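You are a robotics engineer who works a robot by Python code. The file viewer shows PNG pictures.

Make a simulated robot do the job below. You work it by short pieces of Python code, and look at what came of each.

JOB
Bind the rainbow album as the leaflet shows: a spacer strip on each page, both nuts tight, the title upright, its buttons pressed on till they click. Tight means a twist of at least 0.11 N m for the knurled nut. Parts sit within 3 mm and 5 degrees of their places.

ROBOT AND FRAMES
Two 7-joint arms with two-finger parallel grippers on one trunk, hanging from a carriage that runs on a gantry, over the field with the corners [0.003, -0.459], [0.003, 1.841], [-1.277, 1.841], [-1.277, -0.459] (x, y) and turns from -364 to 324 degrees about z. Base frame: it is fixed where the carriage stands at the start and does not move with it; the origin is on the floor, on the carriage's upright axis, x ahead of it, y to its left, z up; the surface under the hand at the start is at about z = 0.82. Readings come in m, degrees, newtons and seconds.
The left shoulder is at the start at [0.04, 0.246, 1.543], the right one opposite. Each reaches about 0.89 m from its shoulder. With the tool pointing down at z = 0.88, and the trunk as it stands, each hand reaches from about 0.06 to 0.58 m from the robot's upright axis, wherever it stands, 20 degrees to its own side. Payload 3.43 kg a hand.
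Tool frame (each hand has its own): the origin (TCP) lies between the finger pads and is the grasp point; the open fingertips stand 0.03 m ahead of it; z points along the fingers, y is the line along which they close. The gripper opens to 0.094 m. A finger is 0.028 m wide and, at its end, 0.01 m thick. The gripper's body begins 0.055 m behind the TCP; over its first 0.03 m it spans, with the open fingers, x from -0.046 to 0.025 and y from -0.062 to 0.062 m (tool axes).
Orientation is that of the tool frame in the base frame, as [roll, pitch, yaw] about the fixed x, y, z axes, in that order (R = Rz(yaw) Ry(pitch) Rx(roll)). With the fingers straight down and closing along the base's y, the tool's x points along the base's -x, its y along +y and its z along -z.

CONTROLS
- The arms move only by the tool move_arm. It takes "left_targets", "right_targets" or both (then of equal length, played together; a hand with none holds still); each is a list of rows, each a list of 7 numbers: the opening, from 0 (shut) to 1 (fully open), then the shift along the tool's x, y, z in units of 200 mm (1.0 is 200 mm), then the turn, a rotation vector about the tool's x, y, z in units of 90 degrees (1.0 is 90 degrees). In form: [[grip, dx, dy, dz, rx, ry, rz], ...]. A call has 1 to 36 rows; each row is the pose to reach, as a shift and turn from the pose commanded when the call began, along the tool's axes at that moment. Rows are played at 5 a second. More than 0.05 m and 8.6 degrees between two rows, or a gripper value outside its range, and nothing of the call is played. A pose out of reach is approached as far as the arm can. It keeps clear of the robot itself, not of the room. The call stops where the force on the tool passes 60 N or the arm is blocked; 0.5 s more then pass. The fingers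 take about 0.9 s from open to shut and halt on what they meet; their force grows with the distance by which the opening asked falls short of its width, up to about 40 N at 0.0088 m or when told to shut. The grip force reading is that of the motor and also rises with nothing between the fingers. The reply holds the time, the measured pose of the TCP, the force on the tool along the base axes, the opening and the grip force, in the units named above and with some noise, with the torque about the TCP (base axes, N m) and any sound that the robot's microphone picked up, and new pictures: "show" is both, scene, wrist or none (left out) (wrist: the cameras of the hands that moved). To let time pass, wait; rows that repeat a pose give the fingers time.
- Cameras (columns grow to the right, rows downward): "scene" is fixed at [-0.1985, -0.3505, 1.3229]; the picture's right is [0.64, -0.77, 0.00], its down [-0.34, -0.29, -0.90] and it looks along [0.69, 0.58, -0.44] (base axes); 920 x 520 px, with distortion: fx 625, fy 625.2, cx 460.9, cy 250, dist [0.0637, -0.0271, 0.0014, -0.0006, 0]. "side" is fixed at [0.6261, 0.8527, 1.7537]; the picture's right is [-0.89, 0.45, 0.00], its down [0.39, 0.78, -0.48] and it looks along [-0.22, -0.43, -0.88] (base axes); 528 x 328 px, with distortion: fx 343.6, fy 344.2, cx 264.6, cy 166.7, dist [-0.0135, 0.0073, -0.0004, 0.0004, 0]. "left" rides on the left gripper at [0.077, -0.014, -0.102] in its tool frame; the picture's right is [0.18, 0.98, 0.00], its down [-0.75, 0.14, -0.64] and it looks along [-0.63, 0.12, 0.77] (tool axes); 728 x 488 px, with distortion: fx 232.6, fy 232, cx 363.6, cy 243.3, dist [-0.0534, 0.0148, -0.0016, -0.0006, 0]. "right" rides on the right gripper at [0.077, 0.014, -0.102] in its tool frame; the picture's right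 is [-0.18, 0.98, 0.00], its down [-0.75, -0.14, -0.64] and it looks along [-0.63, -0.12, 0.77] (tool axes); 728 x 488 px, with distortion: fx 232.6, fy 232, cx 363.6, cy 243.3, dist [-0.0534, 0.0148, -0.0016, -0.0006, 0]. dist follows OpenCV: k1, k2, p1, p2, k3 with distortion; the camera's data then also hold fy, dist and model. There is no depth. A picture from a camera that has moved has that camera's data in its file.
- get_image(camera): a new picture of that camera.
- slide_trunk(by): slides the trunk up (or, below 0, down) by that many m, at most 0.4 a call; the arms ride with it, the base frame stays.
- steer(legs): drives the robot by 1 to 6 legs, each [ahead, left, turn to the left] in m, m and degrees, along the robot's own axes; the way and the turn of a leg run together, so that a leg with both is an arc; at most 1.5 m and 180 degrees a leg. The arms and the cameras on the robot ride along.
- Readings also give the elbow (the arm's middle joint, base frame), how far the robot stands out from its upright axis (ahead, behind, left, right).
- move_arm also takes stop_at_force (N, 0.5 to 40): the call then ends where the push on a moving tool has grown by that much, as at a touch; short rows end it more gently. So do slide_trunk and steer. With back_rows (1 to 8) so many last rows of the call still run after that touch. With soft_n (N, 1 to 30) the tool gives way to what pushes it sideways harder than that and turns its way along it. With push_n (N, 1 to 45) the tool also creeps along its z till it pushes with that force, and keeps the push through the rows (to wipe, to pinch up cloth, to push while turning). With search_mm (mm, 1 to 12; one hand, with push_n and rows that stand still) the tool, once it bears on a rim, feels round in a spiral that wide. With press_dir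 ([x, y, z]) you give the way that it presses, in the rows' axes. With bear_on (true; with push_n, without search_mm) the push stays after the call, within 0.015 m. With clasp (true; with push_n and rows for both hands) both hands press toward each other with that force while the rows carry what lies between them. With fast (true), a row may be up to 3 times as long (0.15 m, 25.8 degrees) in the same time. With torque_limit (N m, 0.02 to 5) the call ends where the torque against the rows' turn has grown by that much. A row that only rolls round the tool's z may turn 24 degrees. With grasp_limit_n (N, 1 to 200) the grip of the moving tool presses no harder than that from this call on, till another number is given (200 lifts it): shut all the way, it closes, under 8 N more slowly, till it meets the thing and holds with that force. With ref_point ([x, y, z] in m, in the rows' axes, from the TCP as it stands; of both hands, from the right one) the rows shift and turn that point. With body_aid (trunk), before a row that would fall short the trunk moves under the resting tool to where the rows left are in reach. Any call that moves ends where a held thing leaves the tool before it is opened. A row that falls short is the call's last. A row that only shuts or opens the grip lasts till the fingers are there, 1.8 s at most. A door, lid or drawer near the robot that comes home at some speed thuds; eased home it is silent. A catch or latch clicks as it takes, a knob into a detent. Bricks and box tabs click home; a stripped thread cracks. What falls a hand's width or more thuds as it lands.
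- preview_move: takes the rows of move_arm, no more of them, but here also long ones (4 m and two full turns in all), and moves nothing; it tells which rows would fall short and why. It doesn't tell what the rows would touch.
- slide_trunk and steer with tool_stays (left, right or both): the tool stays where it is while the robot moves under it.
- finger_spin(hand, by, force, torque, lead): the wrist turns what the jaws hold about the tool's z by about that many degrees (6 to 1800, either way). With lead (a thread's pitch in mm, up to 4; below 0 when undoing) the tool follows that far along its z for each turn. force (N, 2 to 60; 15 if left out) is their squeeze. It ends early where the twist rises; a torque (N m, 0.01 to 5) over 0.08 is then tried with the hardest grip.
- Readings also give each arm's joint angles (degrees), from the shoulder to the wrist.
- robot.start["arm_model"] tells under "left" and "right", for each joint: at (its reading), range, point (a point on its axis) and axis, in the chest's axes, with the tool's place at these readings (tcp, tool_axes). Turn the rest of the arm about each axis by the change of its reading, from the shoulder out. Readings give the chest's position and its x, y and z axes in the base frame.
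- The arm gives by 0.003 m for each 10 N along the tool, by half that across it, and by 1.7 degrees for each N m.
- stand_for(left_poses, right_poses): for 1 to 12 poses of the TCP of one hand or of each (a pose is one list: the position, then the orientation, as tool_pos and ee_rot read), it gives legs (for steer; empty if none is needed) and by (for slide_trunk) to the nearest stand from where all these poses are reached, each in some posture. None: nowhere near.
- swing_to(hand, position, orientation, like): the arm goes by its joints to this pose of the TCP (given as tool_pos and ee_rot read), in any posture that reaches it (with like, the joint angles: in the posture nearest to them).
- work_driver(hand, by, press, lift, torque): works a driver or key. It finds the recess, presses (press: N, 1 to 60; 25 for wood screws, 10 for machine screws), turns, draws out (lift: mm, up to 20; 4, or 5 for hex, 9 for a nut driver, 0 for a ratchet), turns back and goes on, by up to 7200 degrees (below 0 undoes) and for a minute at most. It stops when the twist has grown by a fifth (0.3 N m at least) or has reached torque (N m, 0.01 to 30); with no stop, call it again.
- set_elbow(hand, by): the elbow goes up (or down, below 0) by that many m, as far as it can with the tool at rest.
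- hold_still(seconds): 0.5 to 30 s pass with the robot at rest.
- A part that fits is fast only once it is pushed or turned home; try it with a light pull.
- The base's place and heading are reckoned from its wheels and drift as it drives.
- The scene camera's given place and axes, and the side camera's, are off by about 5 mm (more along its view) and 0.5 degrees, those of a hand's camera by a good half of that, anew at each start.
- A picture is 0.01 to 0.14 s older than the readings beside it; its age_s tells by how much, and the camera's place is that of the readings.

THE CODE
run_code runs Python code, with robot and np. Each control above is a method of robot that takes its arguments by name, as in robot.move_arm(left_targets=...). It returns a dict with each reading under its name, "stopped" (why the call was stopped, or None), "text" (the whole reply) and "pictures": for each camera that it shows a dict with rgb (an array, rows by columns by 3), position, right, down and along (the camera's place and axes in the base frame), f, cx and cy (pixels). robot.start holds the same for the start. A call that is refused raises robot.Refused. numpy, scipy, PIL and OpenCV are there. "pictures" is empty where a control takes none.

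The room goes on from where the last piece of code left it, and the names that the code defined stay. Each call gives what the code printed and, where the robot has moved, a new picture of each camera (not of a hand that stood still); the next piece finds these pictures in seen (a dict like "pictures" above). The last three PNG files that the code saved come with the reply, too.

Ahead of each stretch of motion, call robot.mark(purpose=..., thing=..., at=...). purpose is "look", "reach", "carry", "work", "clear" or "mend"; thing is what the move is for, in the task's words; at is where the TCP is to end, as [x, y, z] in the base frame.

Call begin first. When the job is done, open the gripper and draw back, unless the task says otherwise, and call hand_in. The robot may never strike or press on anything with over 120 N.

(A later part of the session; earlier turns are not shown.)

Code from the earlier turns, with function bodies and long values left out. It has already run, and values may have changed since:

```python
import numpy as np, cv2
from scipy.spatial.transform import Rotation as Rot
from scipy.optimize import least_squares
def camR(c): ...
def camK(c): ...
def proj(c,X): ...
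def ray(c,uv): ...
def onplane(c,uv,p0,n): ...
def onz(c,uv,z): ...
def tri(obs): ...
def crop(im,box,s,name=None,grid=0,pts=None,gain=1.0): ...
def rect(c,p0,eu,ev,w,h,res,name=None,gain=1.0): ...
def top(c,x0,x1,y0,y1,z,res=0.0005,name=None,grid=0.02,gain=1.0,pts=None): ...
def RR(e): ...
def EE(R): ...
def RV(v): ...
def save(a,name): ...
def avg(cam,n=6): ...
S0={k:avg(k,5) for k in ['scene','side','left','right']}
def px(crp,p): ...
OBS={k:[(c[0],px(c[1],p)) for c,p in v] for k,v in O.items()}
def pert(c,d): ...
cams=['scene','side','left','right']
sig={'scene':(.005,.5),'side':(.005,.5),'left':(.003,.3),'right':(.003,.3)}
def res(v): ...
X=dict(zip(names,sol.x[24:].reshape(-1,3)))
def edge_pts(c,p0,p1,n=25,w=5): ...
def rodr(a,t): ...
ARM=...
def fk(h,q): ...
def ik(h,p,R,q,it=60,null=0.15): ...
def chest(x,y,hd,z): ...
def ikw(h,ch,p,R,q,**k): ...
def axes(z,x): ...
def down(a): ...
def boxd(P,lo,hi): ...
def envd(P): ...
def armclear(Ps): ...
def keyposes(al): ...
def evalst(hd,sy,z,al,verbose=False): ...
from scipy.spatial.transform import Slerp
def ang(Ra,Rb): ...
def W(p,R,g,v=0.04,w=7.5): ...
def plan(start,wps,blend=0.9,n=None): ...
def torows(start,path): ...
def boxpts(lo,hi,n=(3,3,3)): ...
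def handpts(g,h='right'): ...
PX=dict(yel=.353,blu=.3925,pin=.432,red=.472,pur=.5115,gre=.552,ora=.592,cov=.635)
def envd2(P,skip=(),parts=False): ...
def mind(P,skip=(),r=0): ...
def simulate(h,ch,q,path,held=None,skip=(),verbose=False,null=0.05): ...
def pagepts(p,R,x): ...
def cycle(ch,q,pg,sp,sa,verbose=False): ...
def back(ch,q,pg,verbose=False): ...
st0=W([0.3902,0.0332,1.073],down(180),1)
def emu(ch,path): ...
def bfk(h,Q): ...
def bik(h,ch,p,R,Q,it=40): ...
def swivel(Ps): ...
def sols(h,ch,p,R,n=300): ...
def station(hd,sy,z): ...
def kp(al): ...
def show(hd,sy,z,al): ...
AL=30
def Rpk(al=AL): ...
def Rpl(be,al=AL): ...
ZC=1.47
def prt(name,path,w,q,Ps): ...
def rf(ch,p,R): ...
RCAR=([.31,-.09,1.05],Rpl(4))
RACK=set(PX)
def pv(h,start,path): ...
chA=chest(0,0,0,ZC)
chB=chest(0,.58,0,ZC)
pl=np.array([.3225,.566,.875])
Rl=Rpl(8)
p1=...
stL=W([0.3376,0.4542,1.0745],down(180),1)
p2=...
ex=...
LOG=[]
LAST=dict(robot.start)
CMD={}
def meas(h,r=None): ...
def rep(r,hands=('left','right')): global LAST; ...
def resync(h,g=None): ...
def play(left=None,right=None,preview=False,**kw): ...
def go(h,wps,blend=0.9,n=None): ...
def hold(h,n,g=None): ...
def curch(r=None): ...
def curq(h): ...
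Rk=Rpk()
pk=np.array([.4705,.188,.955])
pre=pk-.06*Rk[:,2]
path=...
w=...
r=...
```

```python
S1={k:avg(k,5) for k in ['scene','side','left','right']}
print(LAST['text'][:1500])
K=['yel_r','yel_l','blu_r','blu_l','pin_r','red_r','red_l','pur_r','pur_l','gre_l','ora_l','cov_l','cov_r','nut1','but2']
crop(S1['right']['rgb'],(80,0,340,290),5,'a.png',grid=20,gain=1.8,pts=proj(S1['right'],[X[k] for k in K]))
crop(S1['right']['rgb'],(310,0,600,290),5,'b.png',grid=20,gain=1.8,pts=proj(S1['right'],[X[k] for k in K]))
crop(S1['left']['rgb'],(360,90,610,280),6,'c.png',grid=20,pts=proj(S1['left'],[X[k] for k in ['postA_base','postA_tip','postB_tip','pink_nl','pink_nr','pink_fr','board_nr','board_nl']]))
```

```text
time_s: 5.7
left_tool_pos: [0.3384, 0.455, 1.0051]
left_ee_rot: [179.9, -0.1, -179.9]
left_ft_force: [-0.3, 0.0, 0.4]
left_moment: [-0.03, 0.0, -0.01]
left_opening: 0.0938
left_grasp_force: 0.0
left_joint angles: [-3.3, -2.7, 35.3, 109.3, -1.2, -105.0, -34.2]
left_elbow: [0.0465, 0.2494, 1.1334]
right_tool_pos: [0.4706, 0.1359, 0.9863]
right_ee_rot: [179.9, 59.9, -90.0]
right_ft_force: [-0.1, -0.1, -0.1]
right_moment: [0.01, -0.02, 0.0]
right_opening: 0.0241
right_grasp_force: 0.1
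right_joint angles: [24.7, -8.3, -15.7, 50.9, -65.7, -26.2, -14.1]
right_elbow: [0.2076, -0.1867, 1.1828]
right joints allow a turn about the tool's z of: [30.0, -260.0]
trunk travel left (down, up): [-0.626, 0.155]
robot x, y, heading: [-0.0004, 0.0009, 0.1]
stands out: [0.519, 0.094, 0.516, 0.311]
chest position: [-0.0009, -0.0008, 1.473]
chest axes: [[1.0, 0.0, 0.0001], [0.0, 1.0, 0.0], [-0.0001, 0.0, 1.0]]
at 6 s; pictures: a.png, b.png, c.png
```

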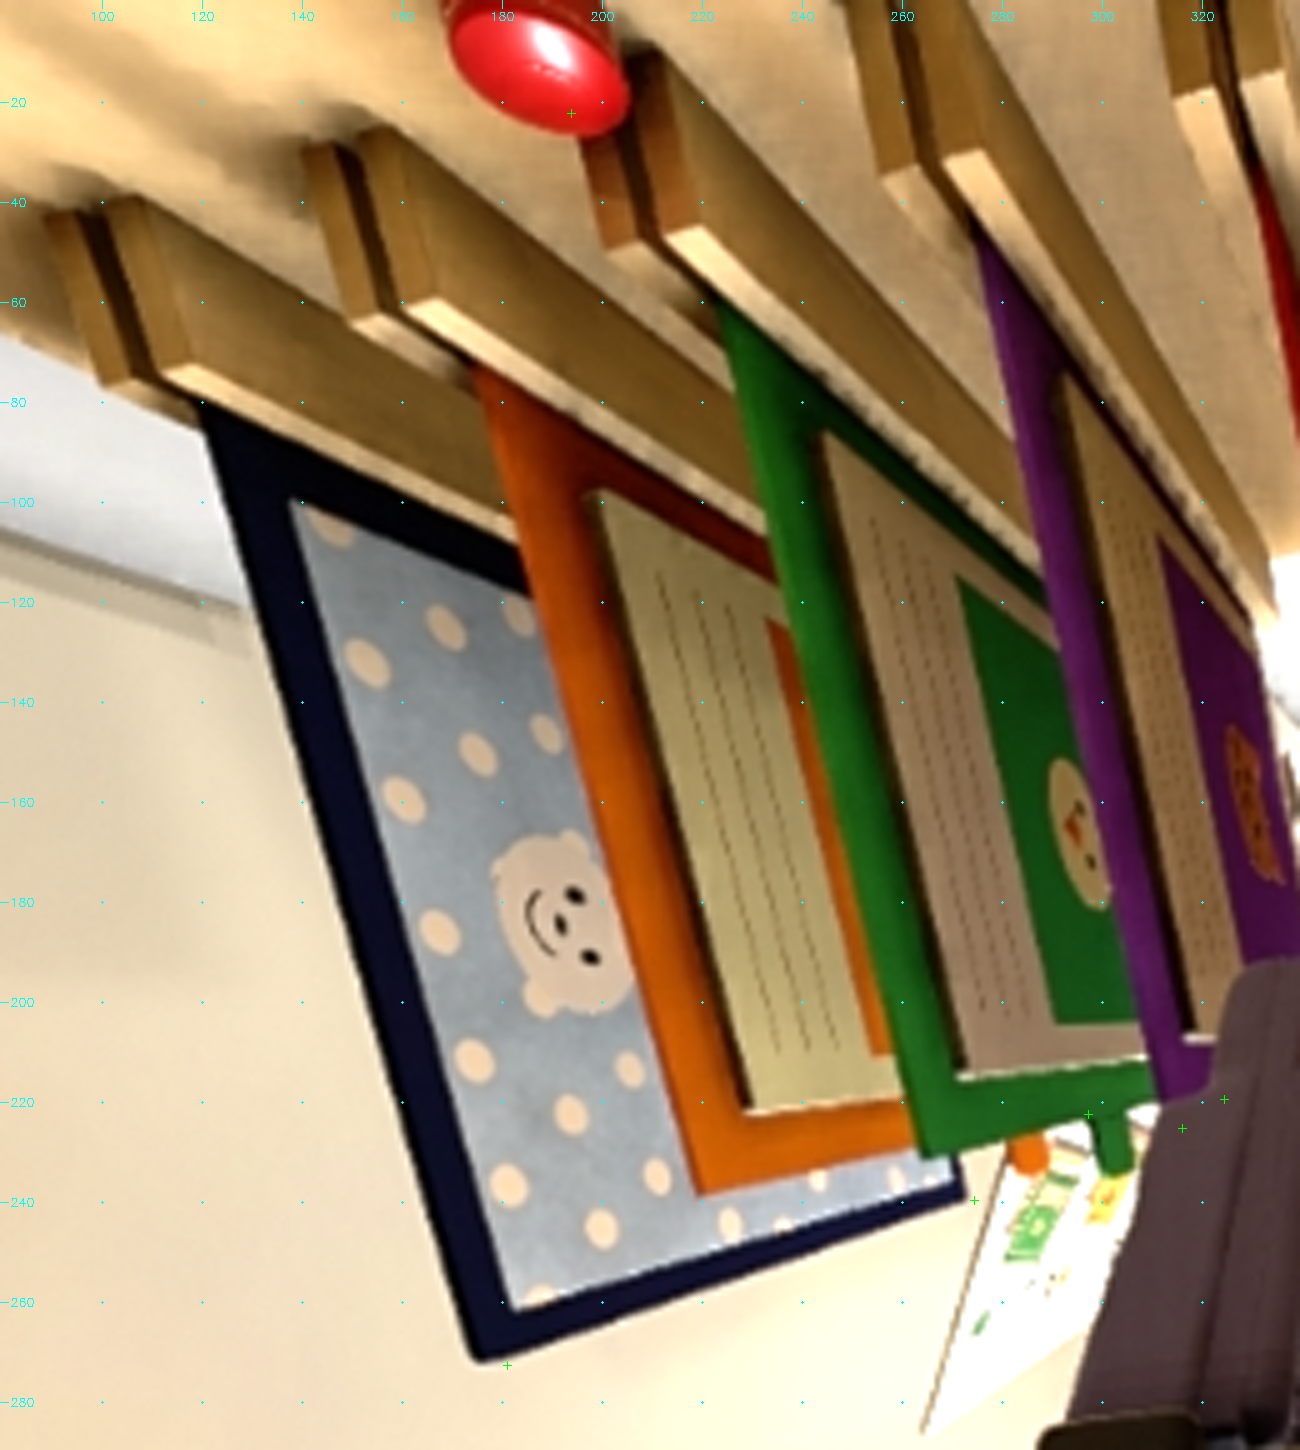

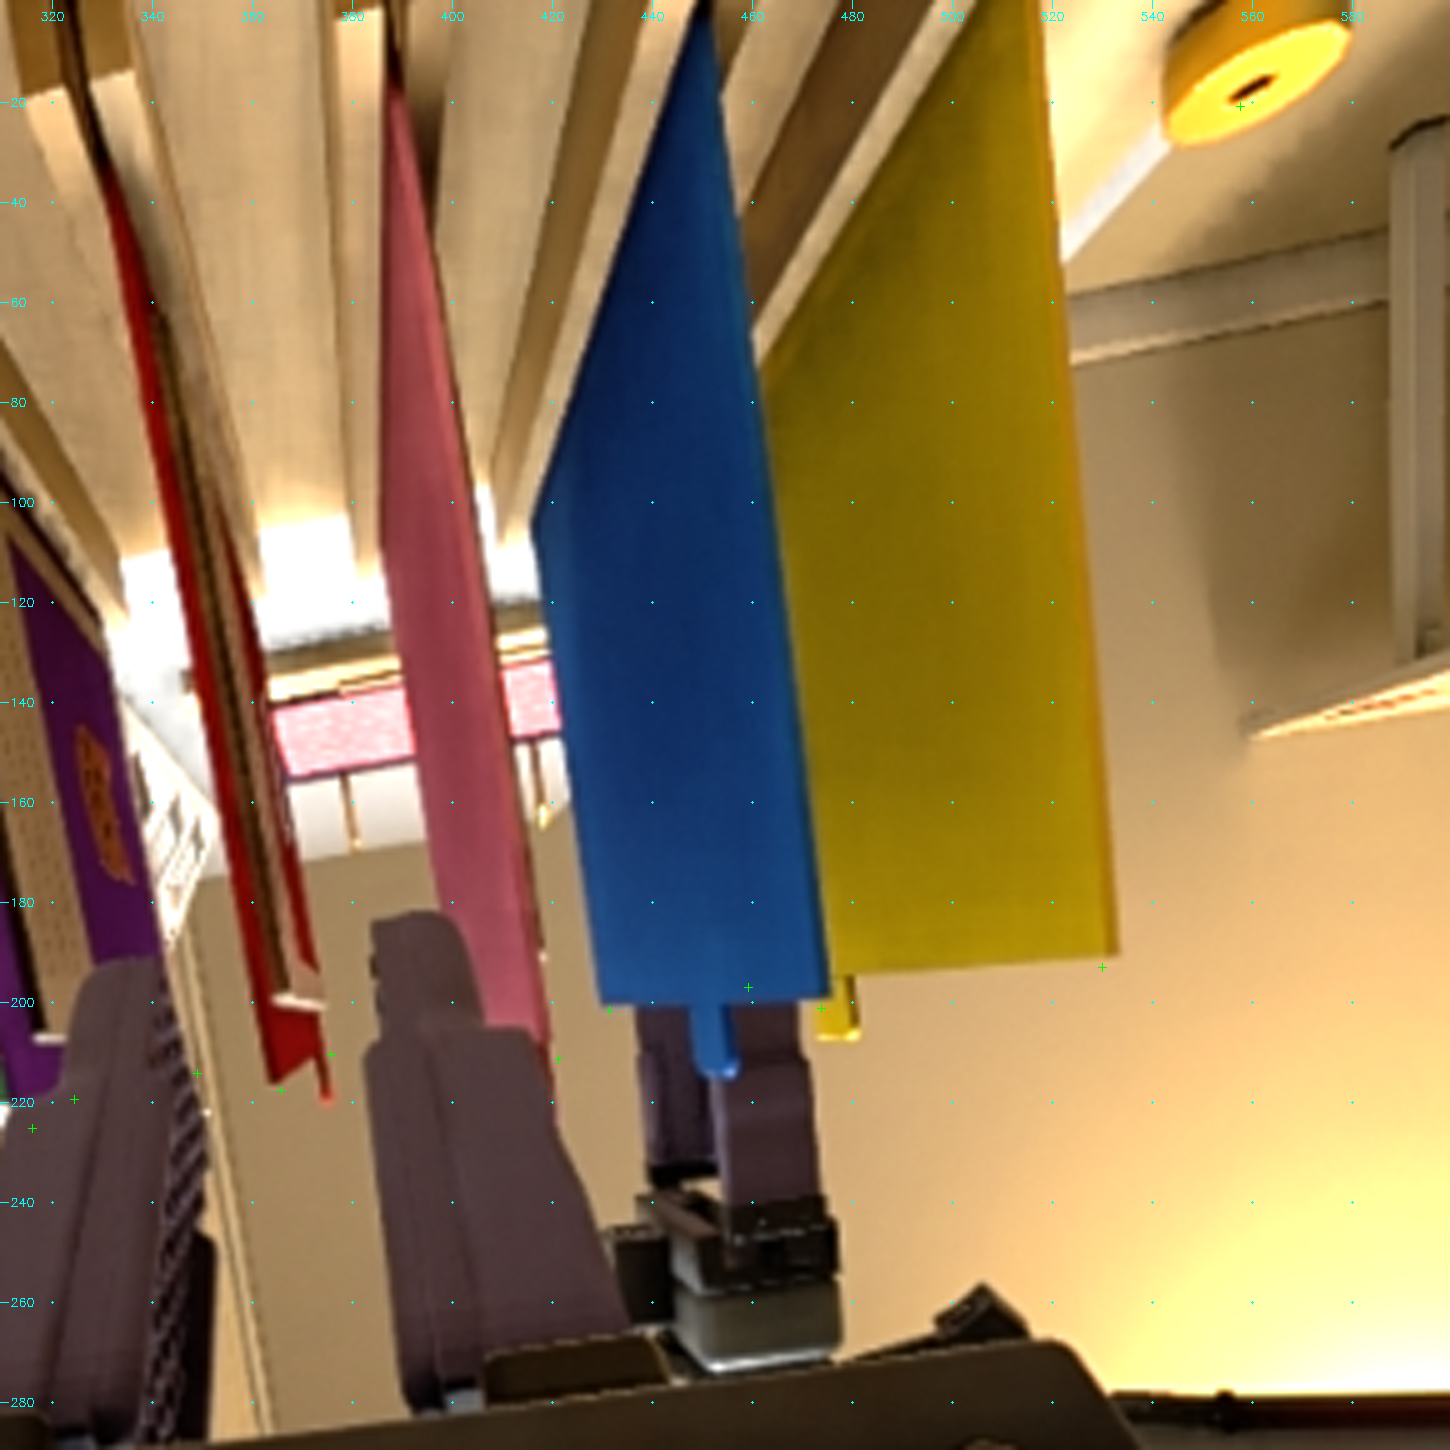

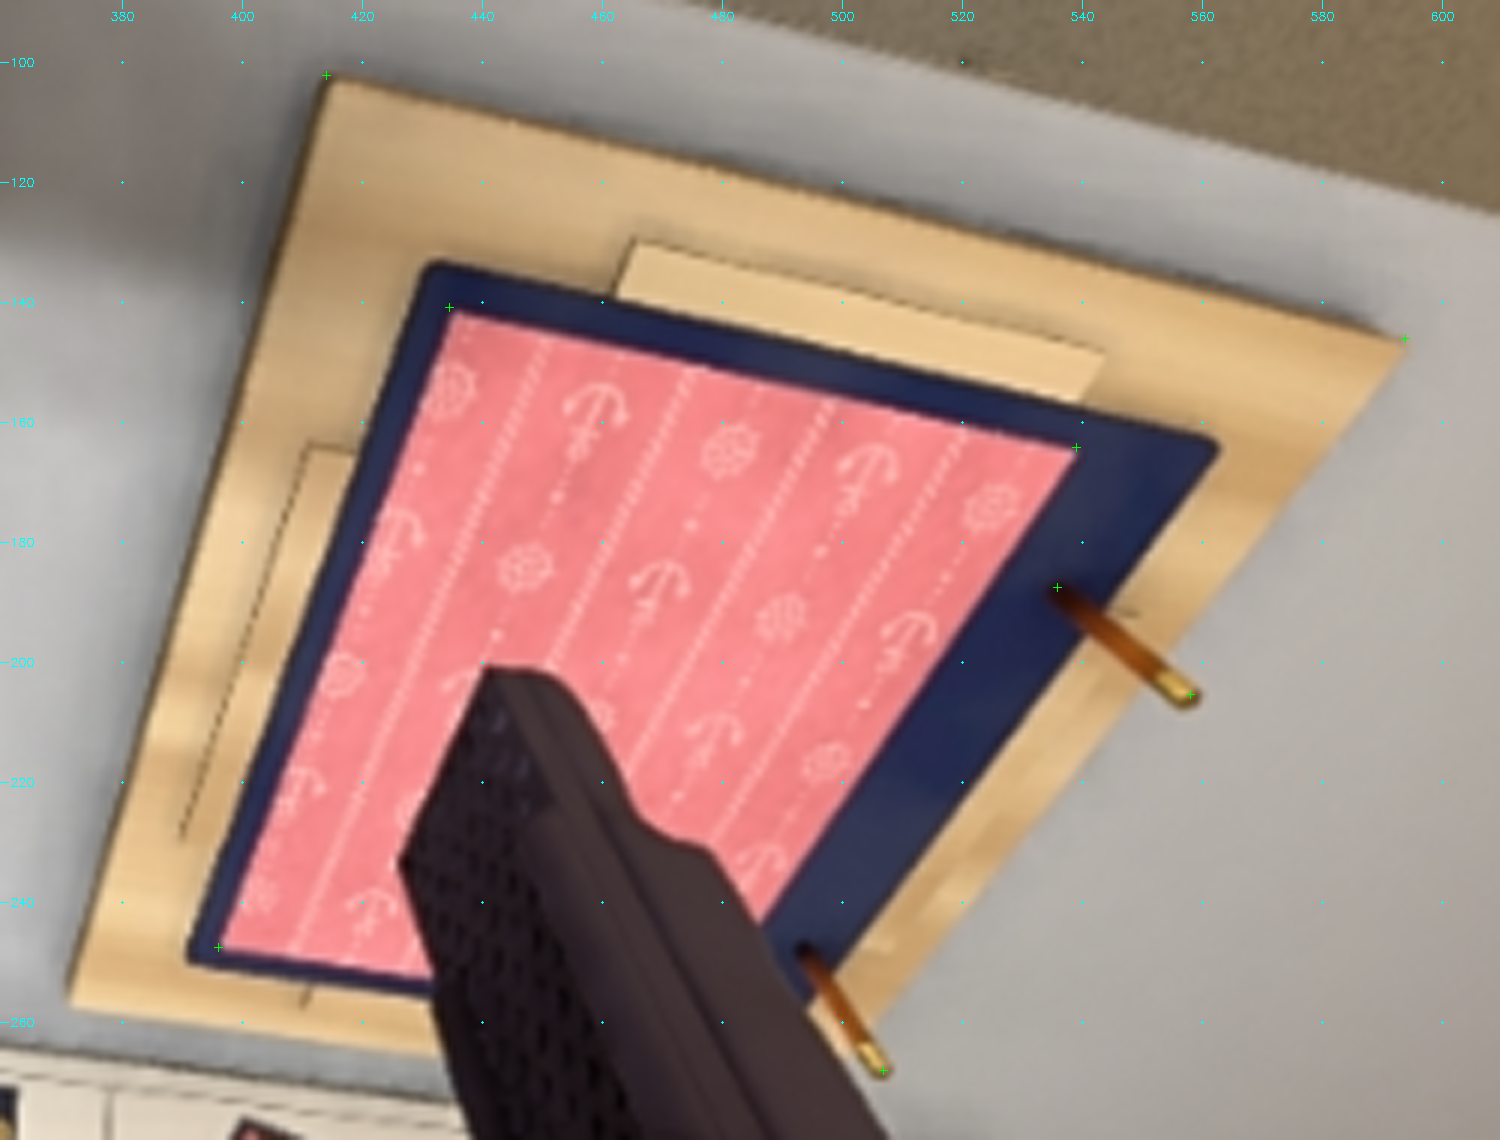

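```python
r1a=('right1',(80,0,5)); r1b=('right1',(310,0,5)); l1=('left1',(360,90,6))
O2={'cov_r':[(r1a,(477,1362))],'cov_l':[(r1a,(965,1201))],'yel_r':[(r1b,(1116,955))],'blu_r':[(r1b,(829,997))],'blu_l':[(r1b,(602,1004))],'red_r':[(r1b,(274,1082))],
'nut1':[(r1b,(1251,90))],'postB_tip':[(r1b,(357,849)),(l1,(884,1072))],'postA_tip':[(r1b,(543,826)),(l1,(1190,699))],
'postA_base':[(l1,(1057,592))],'postB_base':[(l1,(806,951))],'pink_nr':[(l1,(455,312))],'pink_nl':[(l1,(1079,456))],'pink_fr':[(l1,(218,948))],'board_nr':[(l1,(331,75))],'board_nl':[(l1,(1409,342))]}
for k,v in O2.items(): OBS[k]+=[(c[0],px(c[1],p)) for c,p in v]
def blob(c,uv,rad=4,dark=True,ch=None):
    g=c['rgb'].astype(np.float32); g=g.mean(2) if ch is None else g[...,ch]
    u,v=uv
    for it in range(4):
        n=int(np.ceil(rad*1.8))+1; x0,y0=int(round(u))-n,int(round(v))-n
        if x0<0 or y0<0 or x0+2*n+1>g.shape[1] or y0+2*n+1>g.shape[0]: return None
        w=g[y0:y0+2*n+1,x0:x0+2*n+1]; yy,xx=np.mgrid[y0:y0+2*n+1,x0:x0+2*n+1]; d=np.hypot(xx-u,yy-v)
        bg=np.median(w[(d>rad*1.25)&(d<rad*1.8)]); a=(bg-w) if dark else (w-bg); pk=a[d<rad*1.25].max()
        if pk<8: return None
        a=np.clip((a/pk-0.2)/0.35,0,1)*(d<rad*1.35); u,v=(a*xx).sum()/a.sum(),(a*yy).sum()/a.sum()
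    return np.array([u,v])
for k,rd in [('t1',5),('t2',4),('nut1',4)]:
    b=blob(S1['left'],proj(S1['left'],X[k])[0],rd); print(k,proj(S1['left'],X[k])[0],b)
    if b is not None and k!='t1': OBS[k].append(('left1',tuple(b)))
PIC={'scene':S0['scene'],'side':S0['side'],'left':S0['left'],'right':S0['right'],'left1':S1['left'],'right1':S1['right']}
def pertc(c,d):
    c=dict(c); M=camR(c); R=Rot.from_rotvec(M.T@d[3:6]).as_matrix(); c['position']=c['position']+M.T@d[:3]
    for k in ['right','down','along']: c[k]=R@c[k]
    return c
def runBA():
    global X,HE,CC
    names=list(OBS); pics=list(PIC); hp=[p for p in pics if p[:4] in('left','righ')]
    fam=lambda p:p.rstrip('0123456789')
    X0=np.array([X[k] if k in X else tri([(PIC[c],uv) for c,uv in OBS[k]])[0] for k in names]); n0=24+6*len(hp)
    byp={p:[(i,uv) for i,k in enumerate(names) for c,uv in OBS[k] if c==p] for p in pics}
    def mk(v):
        D=v[:24].reshape(4,6); E=v[24:n0].reshape(-1,6); C={}
        for p in pics:
            c=pertc(PIC[p],D[cams.index(fam(p))])
            if p in hp: c=pertc(c,E[hp.index(p)])
            C[p]=c
        return D,E,C
    def res(v):
        D,E,C=mk(v); Xs=v[n0:].reshape(-1,3); r=[]
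        for i,c in enumerate(cams): r+=list(D[i,:3]/sig[c][0])+list(D[i,3:]/np.radians(sig[c][1]))
        r+=list((E[:,:3]/0.0005).ravel())+list((E[:,3:]/np.radians(.1)).ravel())
        for p in pics:
            ii=[i for i,_ in byp[p]]; r+=list(((proj(C[p],Xs[ii])-np.array([uv for _,uv in byp[p]]))/0.35).ravel())
        return np.array(r)
    sol=least_squares(res,np.r_[np.zeros(n0),X0.ravel()],loss='soft_l1',x_scale=0.001)
    D,E,CC=mk(sol.x); HE=dict(zip(cams,D)); Xn=dict(zip(names,sol.x[n0:].reshape(-1,3)))
    for c in cams: print(c,np.round(HE[c][:3]*1000,1),np.round(np.degrees(HE[c][3:]),2))
    for p,e in zip(hp,E): print(' ',p,np.round(e[:3]*1000,1),np.round(np.degrees(e[3:]),2))
    for k in names: print(k,np.round(Xn[k]*1000,1),max(np.abs(proj(CC[c],Xn[k])[0]-uv).max() for c,uv in OBS[k]).round(1),end=' | ')
    X=Xn
runBA()
```

```text
t1 [4.5297 9.4557] None
t2 [62.1894 97.8238] [62.7765 97.9579]
nut1 [139.2293  42.9075] [140.2333  43.2759]
scene [ 2.5 -0.6  1.8] [-0.35  0.46  0.01]
side [-8.  -1.2 -3.8] [ 0.08  0.44 -0.07]
left [ 0.2 -0.7  1. ] [-0.11  0.06  0.  ]
right [-1.8 -1.6  3.3] [-0.    0.22 -0.01]
  left [ 0.4  0.2 -0.2] [-0.02  0.04  0.01]
  right [ 0.  -0.3  0.1] [ 0.03 -0.05 -0.  ]
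  left1 [-0.4 -0.2  0.3] [ 0.01 -0.03 -0.01]
  right1 [-0.1  0.3  0. ] [-0.03  0.08  0.  ]
postA_base [351.2 683.2 837.4] 0.4 | postB_base [455.1 683.7 837.9] 0.2 | postA_tip [350.7 682.2 883.2] 0.5 | postB_tip [454.9 683.3 881.6] 1.1 | pink_nl [323.2 667.2 838. ] 0.4 | pink_nr [322.9 533.2 837.1] 0.5 | pink_fr [483.  532.9 836.6] 0.3 | pink_fl [484.2 667.3 836.7] 0.2 | board_nr [291.1 499.9 831.5] 0.5 | board_nl [291.4 722.2 832.8] 0.3 | s1a [278.2 -25.6 824.8] 0.1 | s1b [ 280.8 -129.7  824.2] 0.2 | s2a [429.9  19.2 841.4] 0.2 | s2b [425.8 -83.5 824.9] 0.3 | s3a [470.2  65.8 837.5] 0.2 | s3b [489.  -36.5 836.9] 0.2 | s4a [526.4  98.1 837.5] 0.1 | s4b [526.6  -5.7 837.1] 0.2 | s5a [675.2 101.5 838.7] 0.1 | s5b [584.   51.8 832. ] 0.1 | s6a [724.  100.3 824.8] 0.1 | s6b [652.1  25.6 833.8] 0.1 | s7a [694.  -39.9 828.7] 0.1 | s7b [591.1 -53.8 828.7] 0.2 | t1 [292.5 139.3 829.4] 0.6 | t2 [352.5 138.3 829.8] 0.3 | nut1 [289.3 243.4 839.3] 0.5 | nut2 [472.2 142.9 839. ] 0.1 | but1 [341.  111.1 833.9] 0.4 | but2 [560.  161.5 834.5] 0.4 | yel_r [354.  184.3 976.7] 0.5 | yel_l [354.5 348.8 977. ] 0.2 | blu_r [393.8 184.5 976.4] 0.5 | blu_l [394.4 348.4 976.6] 0.3 | pin_r [432.4 183.2 977.9] 0.0 | red_r [473.9 184.  976.1] 0.5 | red_l [473.2 347.4 977.1] 0.4 | pur_l [513.1 347.7 976.2] 0.1 | pur_r [513.2 184.5 975.9] 0.4 | gre_l [550.  344.3 977.8] 0.0 | ora_l [594.3 349.4 975.7] 0.1 | cov_l [637.2 353.  998. ] 0.1 | cov_r [637.3 178.4 997. ] 0.1 | tray_nl [287.8 371.4 825.5] 0.1 | rail1_n [387.4  96.6 832.6] 0.0 | rail2_n [387.6  -2.5 832.2] 0.0 |
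at 6 s; pictures: none, as the robot has not moved
```

```python
def cal(c,name): return pertc(c,HE[name])
PX=dict(yel=.3542,blu=.394,pin=.4335,red=.4735,pur=.5135,gre=.5535,ora=.594,cov=.636)
pk=np.array([.472,.1875,.9520])
path=go('right',[W(pk,Rk,.25,v=.025)],blend=.6)+[(pk,Rk,0)]
r=play(right=path)
```

```text
t 7.5 stopped=None base [-0.0003, 0.0009, 0.1] chest z 1.4730
 right pos [472.7, 186.9, 953.2] rot [-179.1, 60.0, -88.8] F [3.5, -0.1, 0.2] M [0.04, -0.29, 0.27] open 0.0057 grip 40.5 q [33, -14, -19, 29, -56, -18, -25] dev [0.7, -0.6, 1.2] [0.0, -0.4, 0.4]
  right joints allow a turn about the tool's z of: [10.0, -260.0]
at 8 s; pictures: scene, right, side
```

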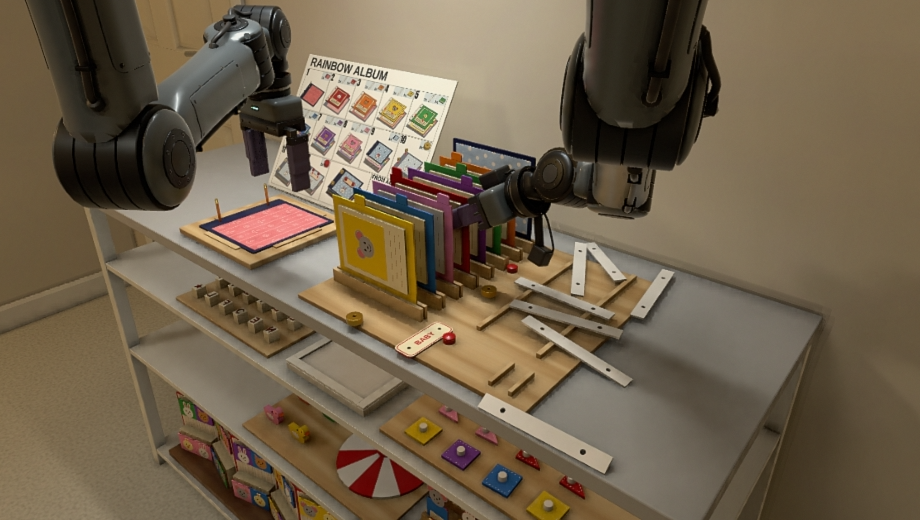

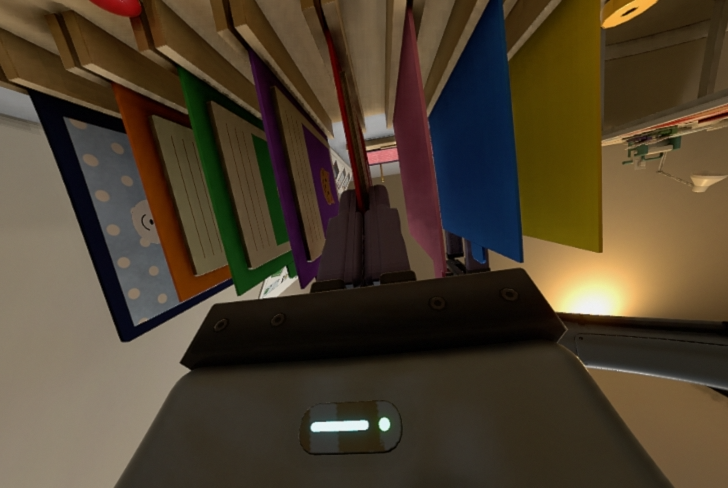

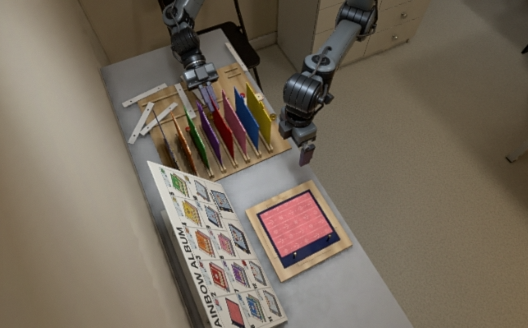

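```python
def slp(Ra,Rb,s): return Slerp([0,1],Rot.from_matrix([Ra,Rb]))(s).as_matrix()
def tilt(R,deg,az=0):
    """lean the fingers toward azimuth az"""
    return RV(np.array([np.sin(np.radians(az)),-np.cos(np.radians(az)),0])*deg)@R
def pagepts(p,R,x,cover=False):
    if cover: return (boxpts([x-.003,.178,.826],[x+.002,.354,.998],(2,9,9))-p)@R
    return (boxpts([x-.005,.184,.826],[x+.001,.349,.986],(2,9,9))-p)@R
held=pagepts(pk,Rk,PX['red']); RACK.discard('red')
Rc=Rpl(4); pc=np.array([.33,-.20,1.06])
pr=go('right',[W(pk+[.001,0,.05],Rk,0,v=.025),W([.472,.02,1.11],Rk,0),W([.40,-.14,1.10],slp(Rk,Rc,.5),0),W(pc,Rc,0)])
q,w,Ps=simulate('right',curch(),curq('right'),pr,held,skip=('slots','tray','table'),null=.07); prt('R',pr,w,q,Ps)
s4c=(X['s4a']+X['s4b'])/2
hovL=s4c+[0,0,.085]
pl_=go('left',[W([.36,.41,1.05],tilt(down(172),10),.9),W([.49,.12,1.05],tilt(down(115),8),.5),W(hovL+[0,0,.04],down(92),.36),W(hovL,down(90),.36)])
q,w,Ps=simulate('left',curch(),curq('left'),pl_,null=.07); prt('L',pl_,w,q,Ps)
pl_=hold('left',7)+pl_
def gap(pl_,pr,heldR=None,heldL=None):
    from scipy.spatial import cKDTree
    n=max(len(pl_),len(pr)); out=[]
    for i in range(n):
        a=pl_[min(i,len(pl_)-1)]; b=pr[min(i,len(pr)-1)]
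        A=np.vstack(list(handpts(a[2],'left'))+([heldL] if heldL is not None else [])+[boxpts([-.05,-.05,-.24],[.05,.05,-.15])])@a[1].T+a[0]
        B=np.vstack(list(handpts(b[2],'right'))+([heldR] if heldR is not None else [])+[boxpts([-.05,-.05,-.24],[.05,.05,-.15])])@b[1].T+b[0]
        out.append(int(cKDTree(A).query(B)[0].min()*1000))
    return out
print(gap(pl_,pr,held)); print(len(pl_),len(pr))
print(play(left=pl_,right=pr,preview=True))
```

```text
R        25 err 0@0 lim 8@6 arm 121pin@0 body 37pin@0 fin 21pin@0 held 29pin@7 [-42, 8, 9, 114, -33, 19, 88] [-0.16 -0.3   1.2 ]
L        16 err 0@0 lim 11@0 arm 102pin@15 body 36pur@15 fin 17yel@1 [24, -8, -20, 59, -15, -84, -54] [0.2  0.19 1.18]
[125, 126, 129, 145, 168, 190, 216, 224, 215, 196, 173, 152, 134, 118, 100, 78, 57, 36, 28, 26, 35, 44, 59, 69, 72]
23 25
every row is in reach
at 8 s; pictures: scene, side
```

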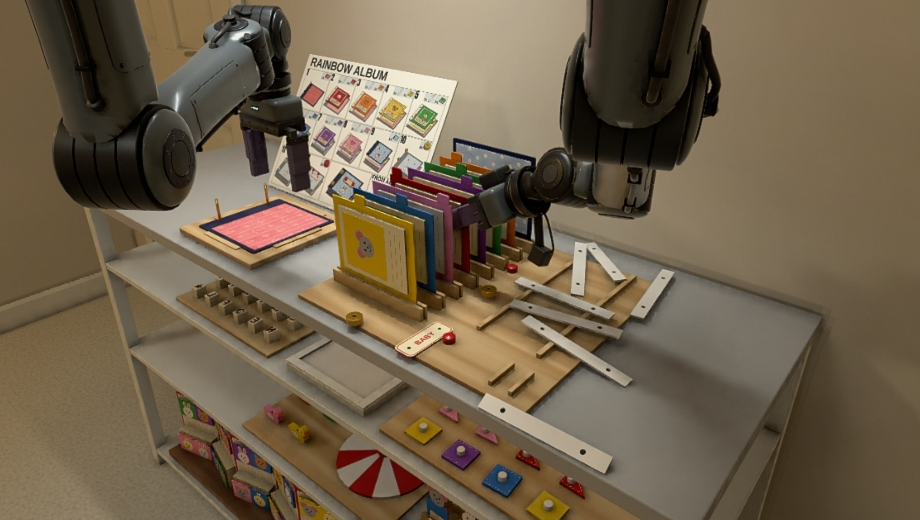

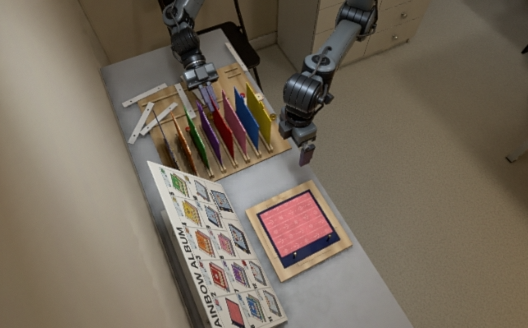

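```python
print(proj(S0['side'],[[-0.1985,-0.3505,1.3229],[-0.1985,-0.3505,0]]))
pc=np.array([.36,-.20,1.06])
pr=go('right',[W(pk+[.0015,0,.05],Rk,0,v=.022),W([.473,.02,1.11],Rk,0),W([.42,-.14,1.10],slp(Rk,Rc,.5),0),W(pc,Rc,0)])
q,w,Ps=simulate('right',curch(),curq('right'),pr,held,skip=('slots','tray','table'),null=.07); prt('R',pr,w,q,Ps)
pl_=go('left',[W([.35,.43,1.055],tilt(down(172),10),.9),W([.49,.12,1.055],tilt(down(115),8),.5),W(hovL+[0,0,.04],down(92),.36),W(hovL,down(90),.36)])
q,w,Ps=simulate('left',curch(),curq('left'),pl_,null=.07); prt('L',pl_,w,q,Ps)
pl_=hold('left',11)+pl_
g=gap(pl_,pr,held); print(g)
t=play(left=pl_,right=pr,preview=True); print(t)
if 'every row' in t and min(g)>40:
    robot.mark(purpose='carry',thing='red page (right hand), while the left hand reaches for a spacer strip',at=pc.tolist())
    r=play(left=pl_,right=pr)
```

```text
[[ 327.6588 -172.0184]
 [ 294.9759  101.2598]]
R        26 err 0@0 lim 9@6 arm 120pin@0 body 36pin@0 fin 21pin@0 held 31pin@8 [-37, 9, 8, 112, -32, 16, 90] [-0.14 -0.31  1.19]
L        17 err 0@0 lim 10@0 arm 102pin@16 body 36pur@16 fin 29yel@1 [24, -8, -20, 59, -14, -84, -55] [0.2  0.19 1.18]
[125, 126, 127, 138, 159, 181, 204, 229, 246, 258, 270, 276, 278, 272, 259, 245, 225, 201, 177, 154, 134, 117, 102, 92, 83, 77, 74, 72]
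every row is in reach
t 13.6 stopped=None base [-0.0004, 0.0009, 0.1] chest z 1.4734
 left pos [526.4, 46.8, 922.3] rot [179.8, -0.2, 90.1] F [-0.2, -0.4, -0.1] M [-0.03, 0.03, 0.0] open 0.0334 grip 0.1 q [25, -7, -20, 58, -24, -83, -45] dev [-0.1, 0.6, -0.0] [0.2, -0.2, 0.1]
 right pos [359.2, -200.2, 1060.9] rot [92.1, 3.7, 120.0] F [0.3, -0.4, -0.1] M [-0.01, 0.04, 0.03] open 0.0053 grip 40.1 q [-33, -4, 20, 111, -50, 12, 82] dev [-0.8, -0.2, 0.9] [-0.3, -0.0, -0.1]
  left joints allow a turn about the tool's z of: [250.0, -90.0]
  right joints allow a turn about the tool's z of: [70.0, -280.0]
at 14 s; pictures: scene, right, left, side
```

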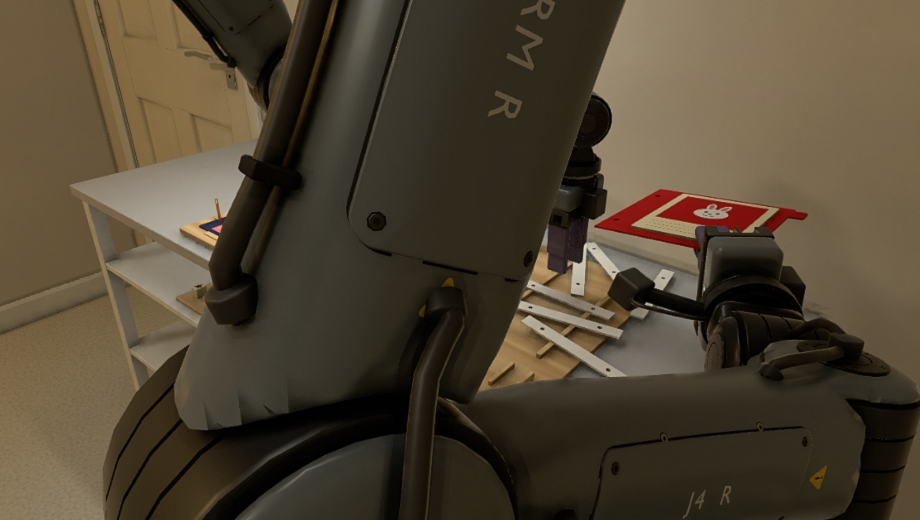

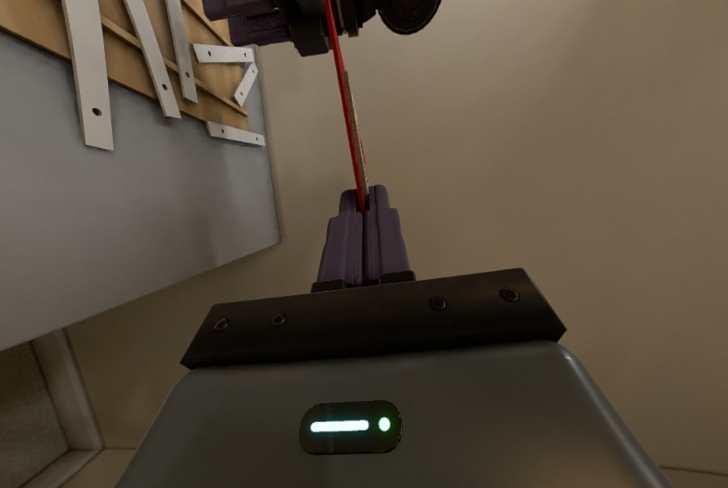

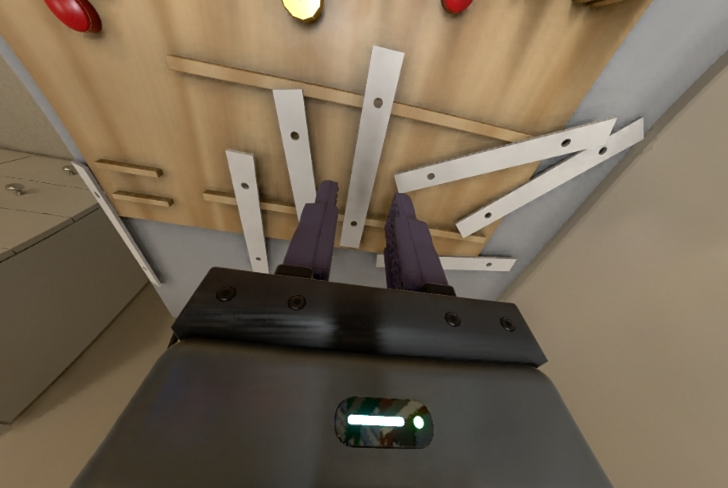

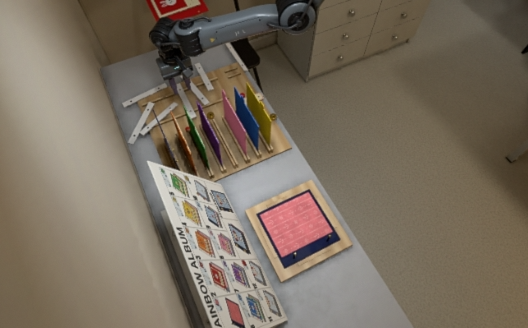

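```python
S2={k:avg(k,5) for k in ['left','right']}
cl=cal(S2['left'],'left'); cr=cal(S2['right'],'right')
def rad_px(c,P,r): return r*c['f']/((np.array(P)-c['position'])@c['along'])
PIC['left2']=S2['left']; PIC['right2']=S2['right']
pts=[]
for k in ['s2a','s2b','s3a','s4a','s4b','s5a','s5b','s6a','s6b','s7a']:
    u=proj(cl,X[k])[0]; b=blob(cl,u,rad_px(cl,X[k],.0034)); print(k,u,None if b is None else b-u)
    if b is not None: OBS[k].append(('left2',tuple(b))); pts.append(b)
for k in ['s2b','s3b','s4b']:
    u=proj(cr,X[k])[0]; b=blob(cr,u,rad_px(cr,X[k],.0034)); print(k,u,None if b is None else b-u)
    if b is not None: OBS[k].append(('right2',tuple(b)))
crop(cl['rgb'],(200,30,660,290),3,'a.png',pts=pts)
crop(cr['rgb'],(290,0,420,260),6,'b.png',gain=1.8,grid=20)
runBA()
```

```text
s2a [243.8087 187.0526] [ 0.7102 -1.6205]
s2b [257.6392 258.8387] [ 0.3212 -0.4073]
s3a [292.6836 137.9534] [ 1.6882 -2.6046]
s4a [374.5569 105.9286] [ 3.1539 -3.5192]
s4b [351.6687 224.6591] [ 1.7951 -1.5471]
s5a [560.8677 144.9959] [ 4.6247 -2.731 ]
s5b [427.6056 178.2242] [ 2.9068 -2.3384]
s6a [596.8887 153.0568] [ 5.4937 -2.7844]
s6b [483.9578 216.6195] [ 3.6413 -1.7642]
s7a [485.9677 264.937 ] [ 2.483  -0.7915]
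s2b [ 92.138  111.1089] [4.1729 0.3215]
s3b [161.4693  86.3582] [2.7454 0.1562]
s4b [184.7505  74.1902] [2.5153 0.2467]
scene [ 1.8 -1.8  3.5] [-0.35  0.57  0.02]
side [-10.6  -0.7  -3.2] [0.12 0.49 0.03]
left [-0.6  1.2  2.2] [-0.11 -0.04  0.08]
right [-2.  -0.6  3.3] [-0.    0.1   0.03]
  left [ 0.5  0.  -0.5] [-0.01  0.04 -0.01]
  right [ 0.4 -0.1  0.1] [ 0.01 -0.    0.02]
  left1 [-0.4 -0.2 -0. ] [ 0.04 -0.03 -0.02]
  right1 [-0.4  0.3  0. ] [-0.03  0.05 -0.04]
  left2 [-0.1  0.2  0.7] [-0.04 -0.01  0.04]
  right2 [-0.1 -0.1 -0.1] [ 0.02 -0.03  0.02]
postA_base [353.5 682.1 838.1] 0.4 | postB_base [457.2 682.4 838.6] 0.2 | postA_tip [353.  681.1 883.8] 0.5 | postB_tip [457.1 682.2 882.2] 1.0 | pink_nl [325.5 666.2 838.7] 0.4 | pink_nr [325.  532.4 837.9] 0.5 | pink_fr [484.8 531.8 837.4] 0.3 | pink_fl [486.3 666.1 837.5] 0.2 | board_nr [293.1 499.2 832.4] 0.5 | board_nl [293.9 721.3 833.5] 0.3 | s1a [279.3 -25.5 826.1] 0.1 | s1b [ 281.7 -129.4  825.6] 0.2 | s2a [430.7  18.9 842.8] 0.2 | s2b [426.2 -83.8 826.6] 0.3 | s3a [471.2  65.4 838.7] 0.2 | s3b [489.6 -36.7 838.2] 0.2 | s4a [527.6  97.7 838.6] 0.1 | s4b [527.2  -5.9 838.5] 0.2 | s5a [675.8 100.7 840. ] 0.1 | s5b [584.8  51.4 833.1] 0.1 | s6a [725.   99.7 826. ] 0.2 | s6b [653.   25.2 835. ] 0.3 | s7a [694.3 -40.5 830.1] 0.1 | s7b [591.5 -54.2 830.1] 0.2 | t1 [293.8 139.1 830.5] 0.6 | t2 [353.7 138.  831. ] 0.3 | nut1 [290.8 243.1 840.4] 0.6 | nut2 [473.2 142.4 840.2] 0.1 | but1 [342.1 110.9 835.1] 0.4 | but2 [561.  160.9 835.7] 0.4 | yel_r [355.3 184.  977.6] 0.5 | yel_l [356.1 348.3 977.7] 0.3 | blu_r [395.  184.2 977.3] 0.5 | blu_l [396.  347.9 977.4] 0.3 | pin_r [433.5 182.8 978.8] 0.0 | red_r [475.  183.6 976.9] 0.5 | red_l [474.6 346.8 977.9] 0.5 | pur_l [514.5 347.1 977. ] 0.1 | pur_r [514.4 183.9 976.8] 0.4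 | gre_l [551.5 343.7 978.5] 0.0 | ora_l [595.9 348.8 976.4] 0.1 | cov_l [638.9 352.4 998.7] 0.1 | cov_r [638.3 177.5 997.7] 0.1 | tray_nl [289.6 370.9 826.5] 0.1 | rail1_n [388.4  96.3 833.8] 0.0 | rail2_n [388.5  -2.6 833.5] 0.0 |
at 14 s; pictures: a.png, b.png
```

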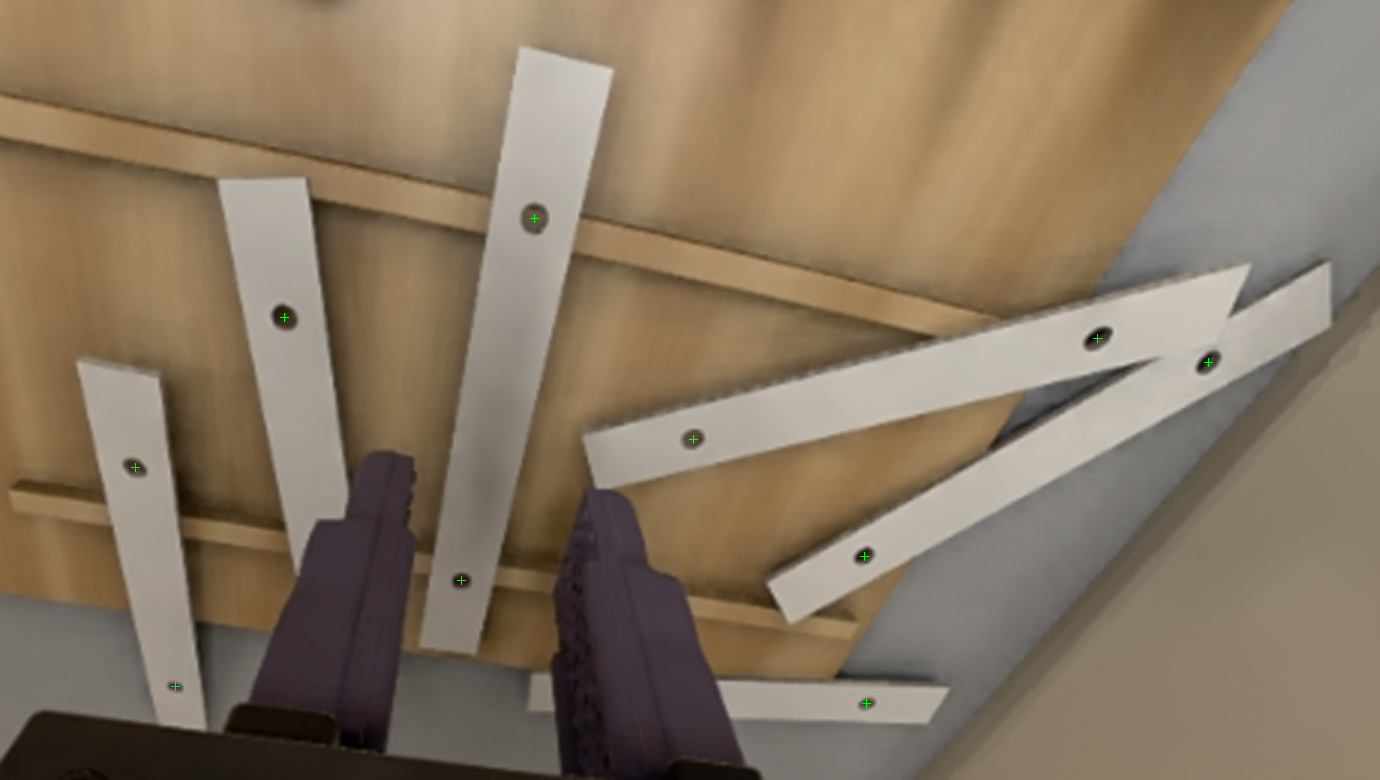

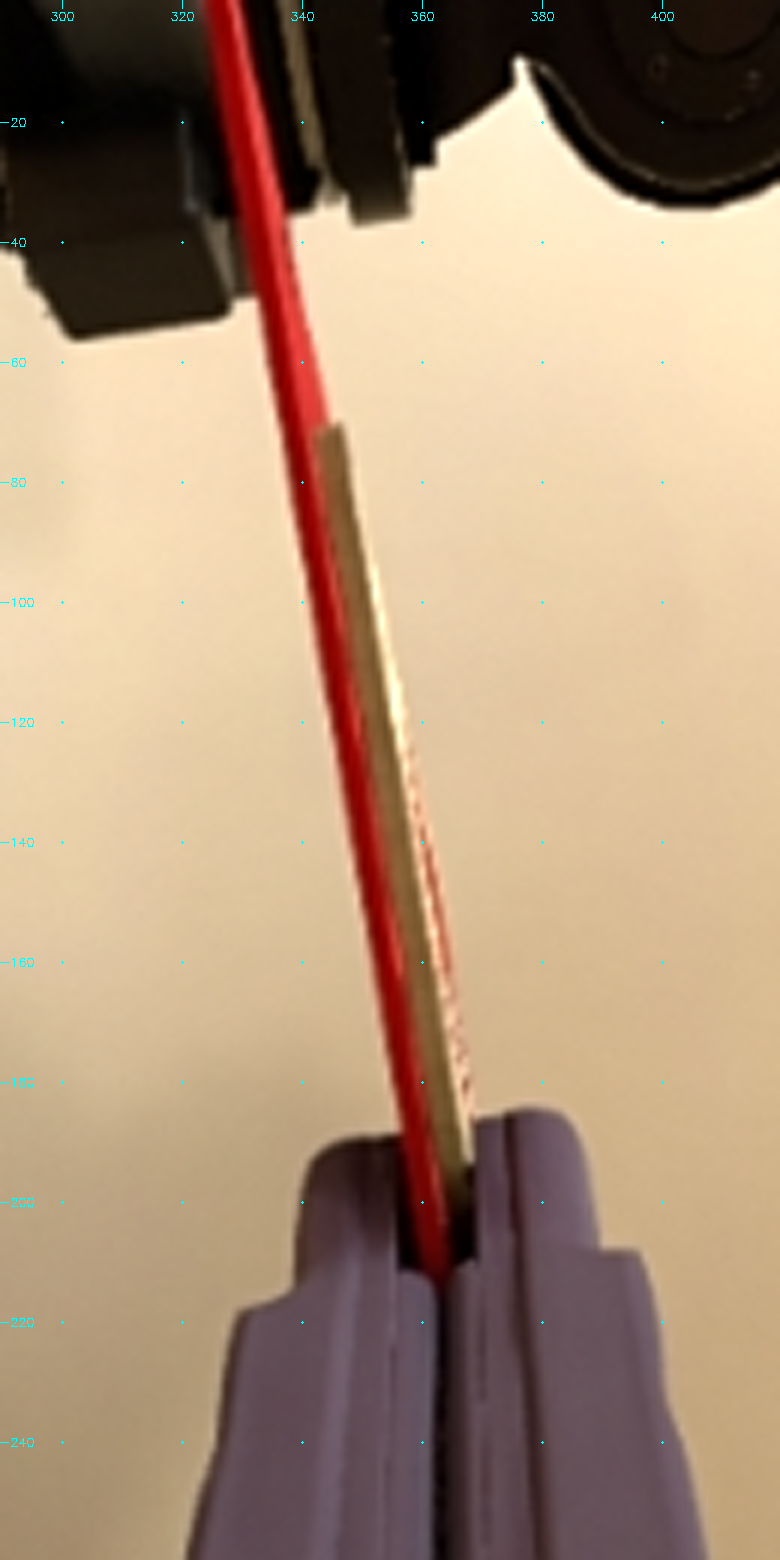

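```python
s4c=(X['s4a']+X['s4b'])/2; d=X['s4a']-X['s4b']; az=np.degrees(np.arctan2(d[1],d[0])); print(s4c,az)
gp=s4c+[0,-.0005,.030-.0055]
robot.mark(purpose='reach',thing='spacer strip',at=gp.tolist())
path=go('left',[W(gp+[0,0,.015],down(az),.33,v=.025),W(gp,down(az),.33,v=.01)],blend=.6)+[(gp,down(az),0)]
r=play(left=path,grasp_limit_n=20)
c=cal(avg('left',3),'left'); crop(c['rgb'],(270,0,470,300),4,'a.png',grid=20,gain=1.3)
```

```text
[0.5274 0.0459 0.8385] 89.77577817443651
t 15.8 stopped=None base [-0.0004, 0.0009, 0.1] chest z 1.4734
 left pos [525.8, 45.6, 864.3] rot [-180.0, -0.2, 89.5] F [0.3, -0.1, -0.8] M [-0.01, 0.04, 0.0] open 0.0191 grip 19.3 q [30, -7, -25, 41, -20, -71, -47] dev [-1.6, 0.2, 1.3] [0.2, -0.0, -0.3]
  left joints allow a turn about the tool's z of: [180.0, -70.0]
at 16 s; pictures: scene, left, side, a.png
```

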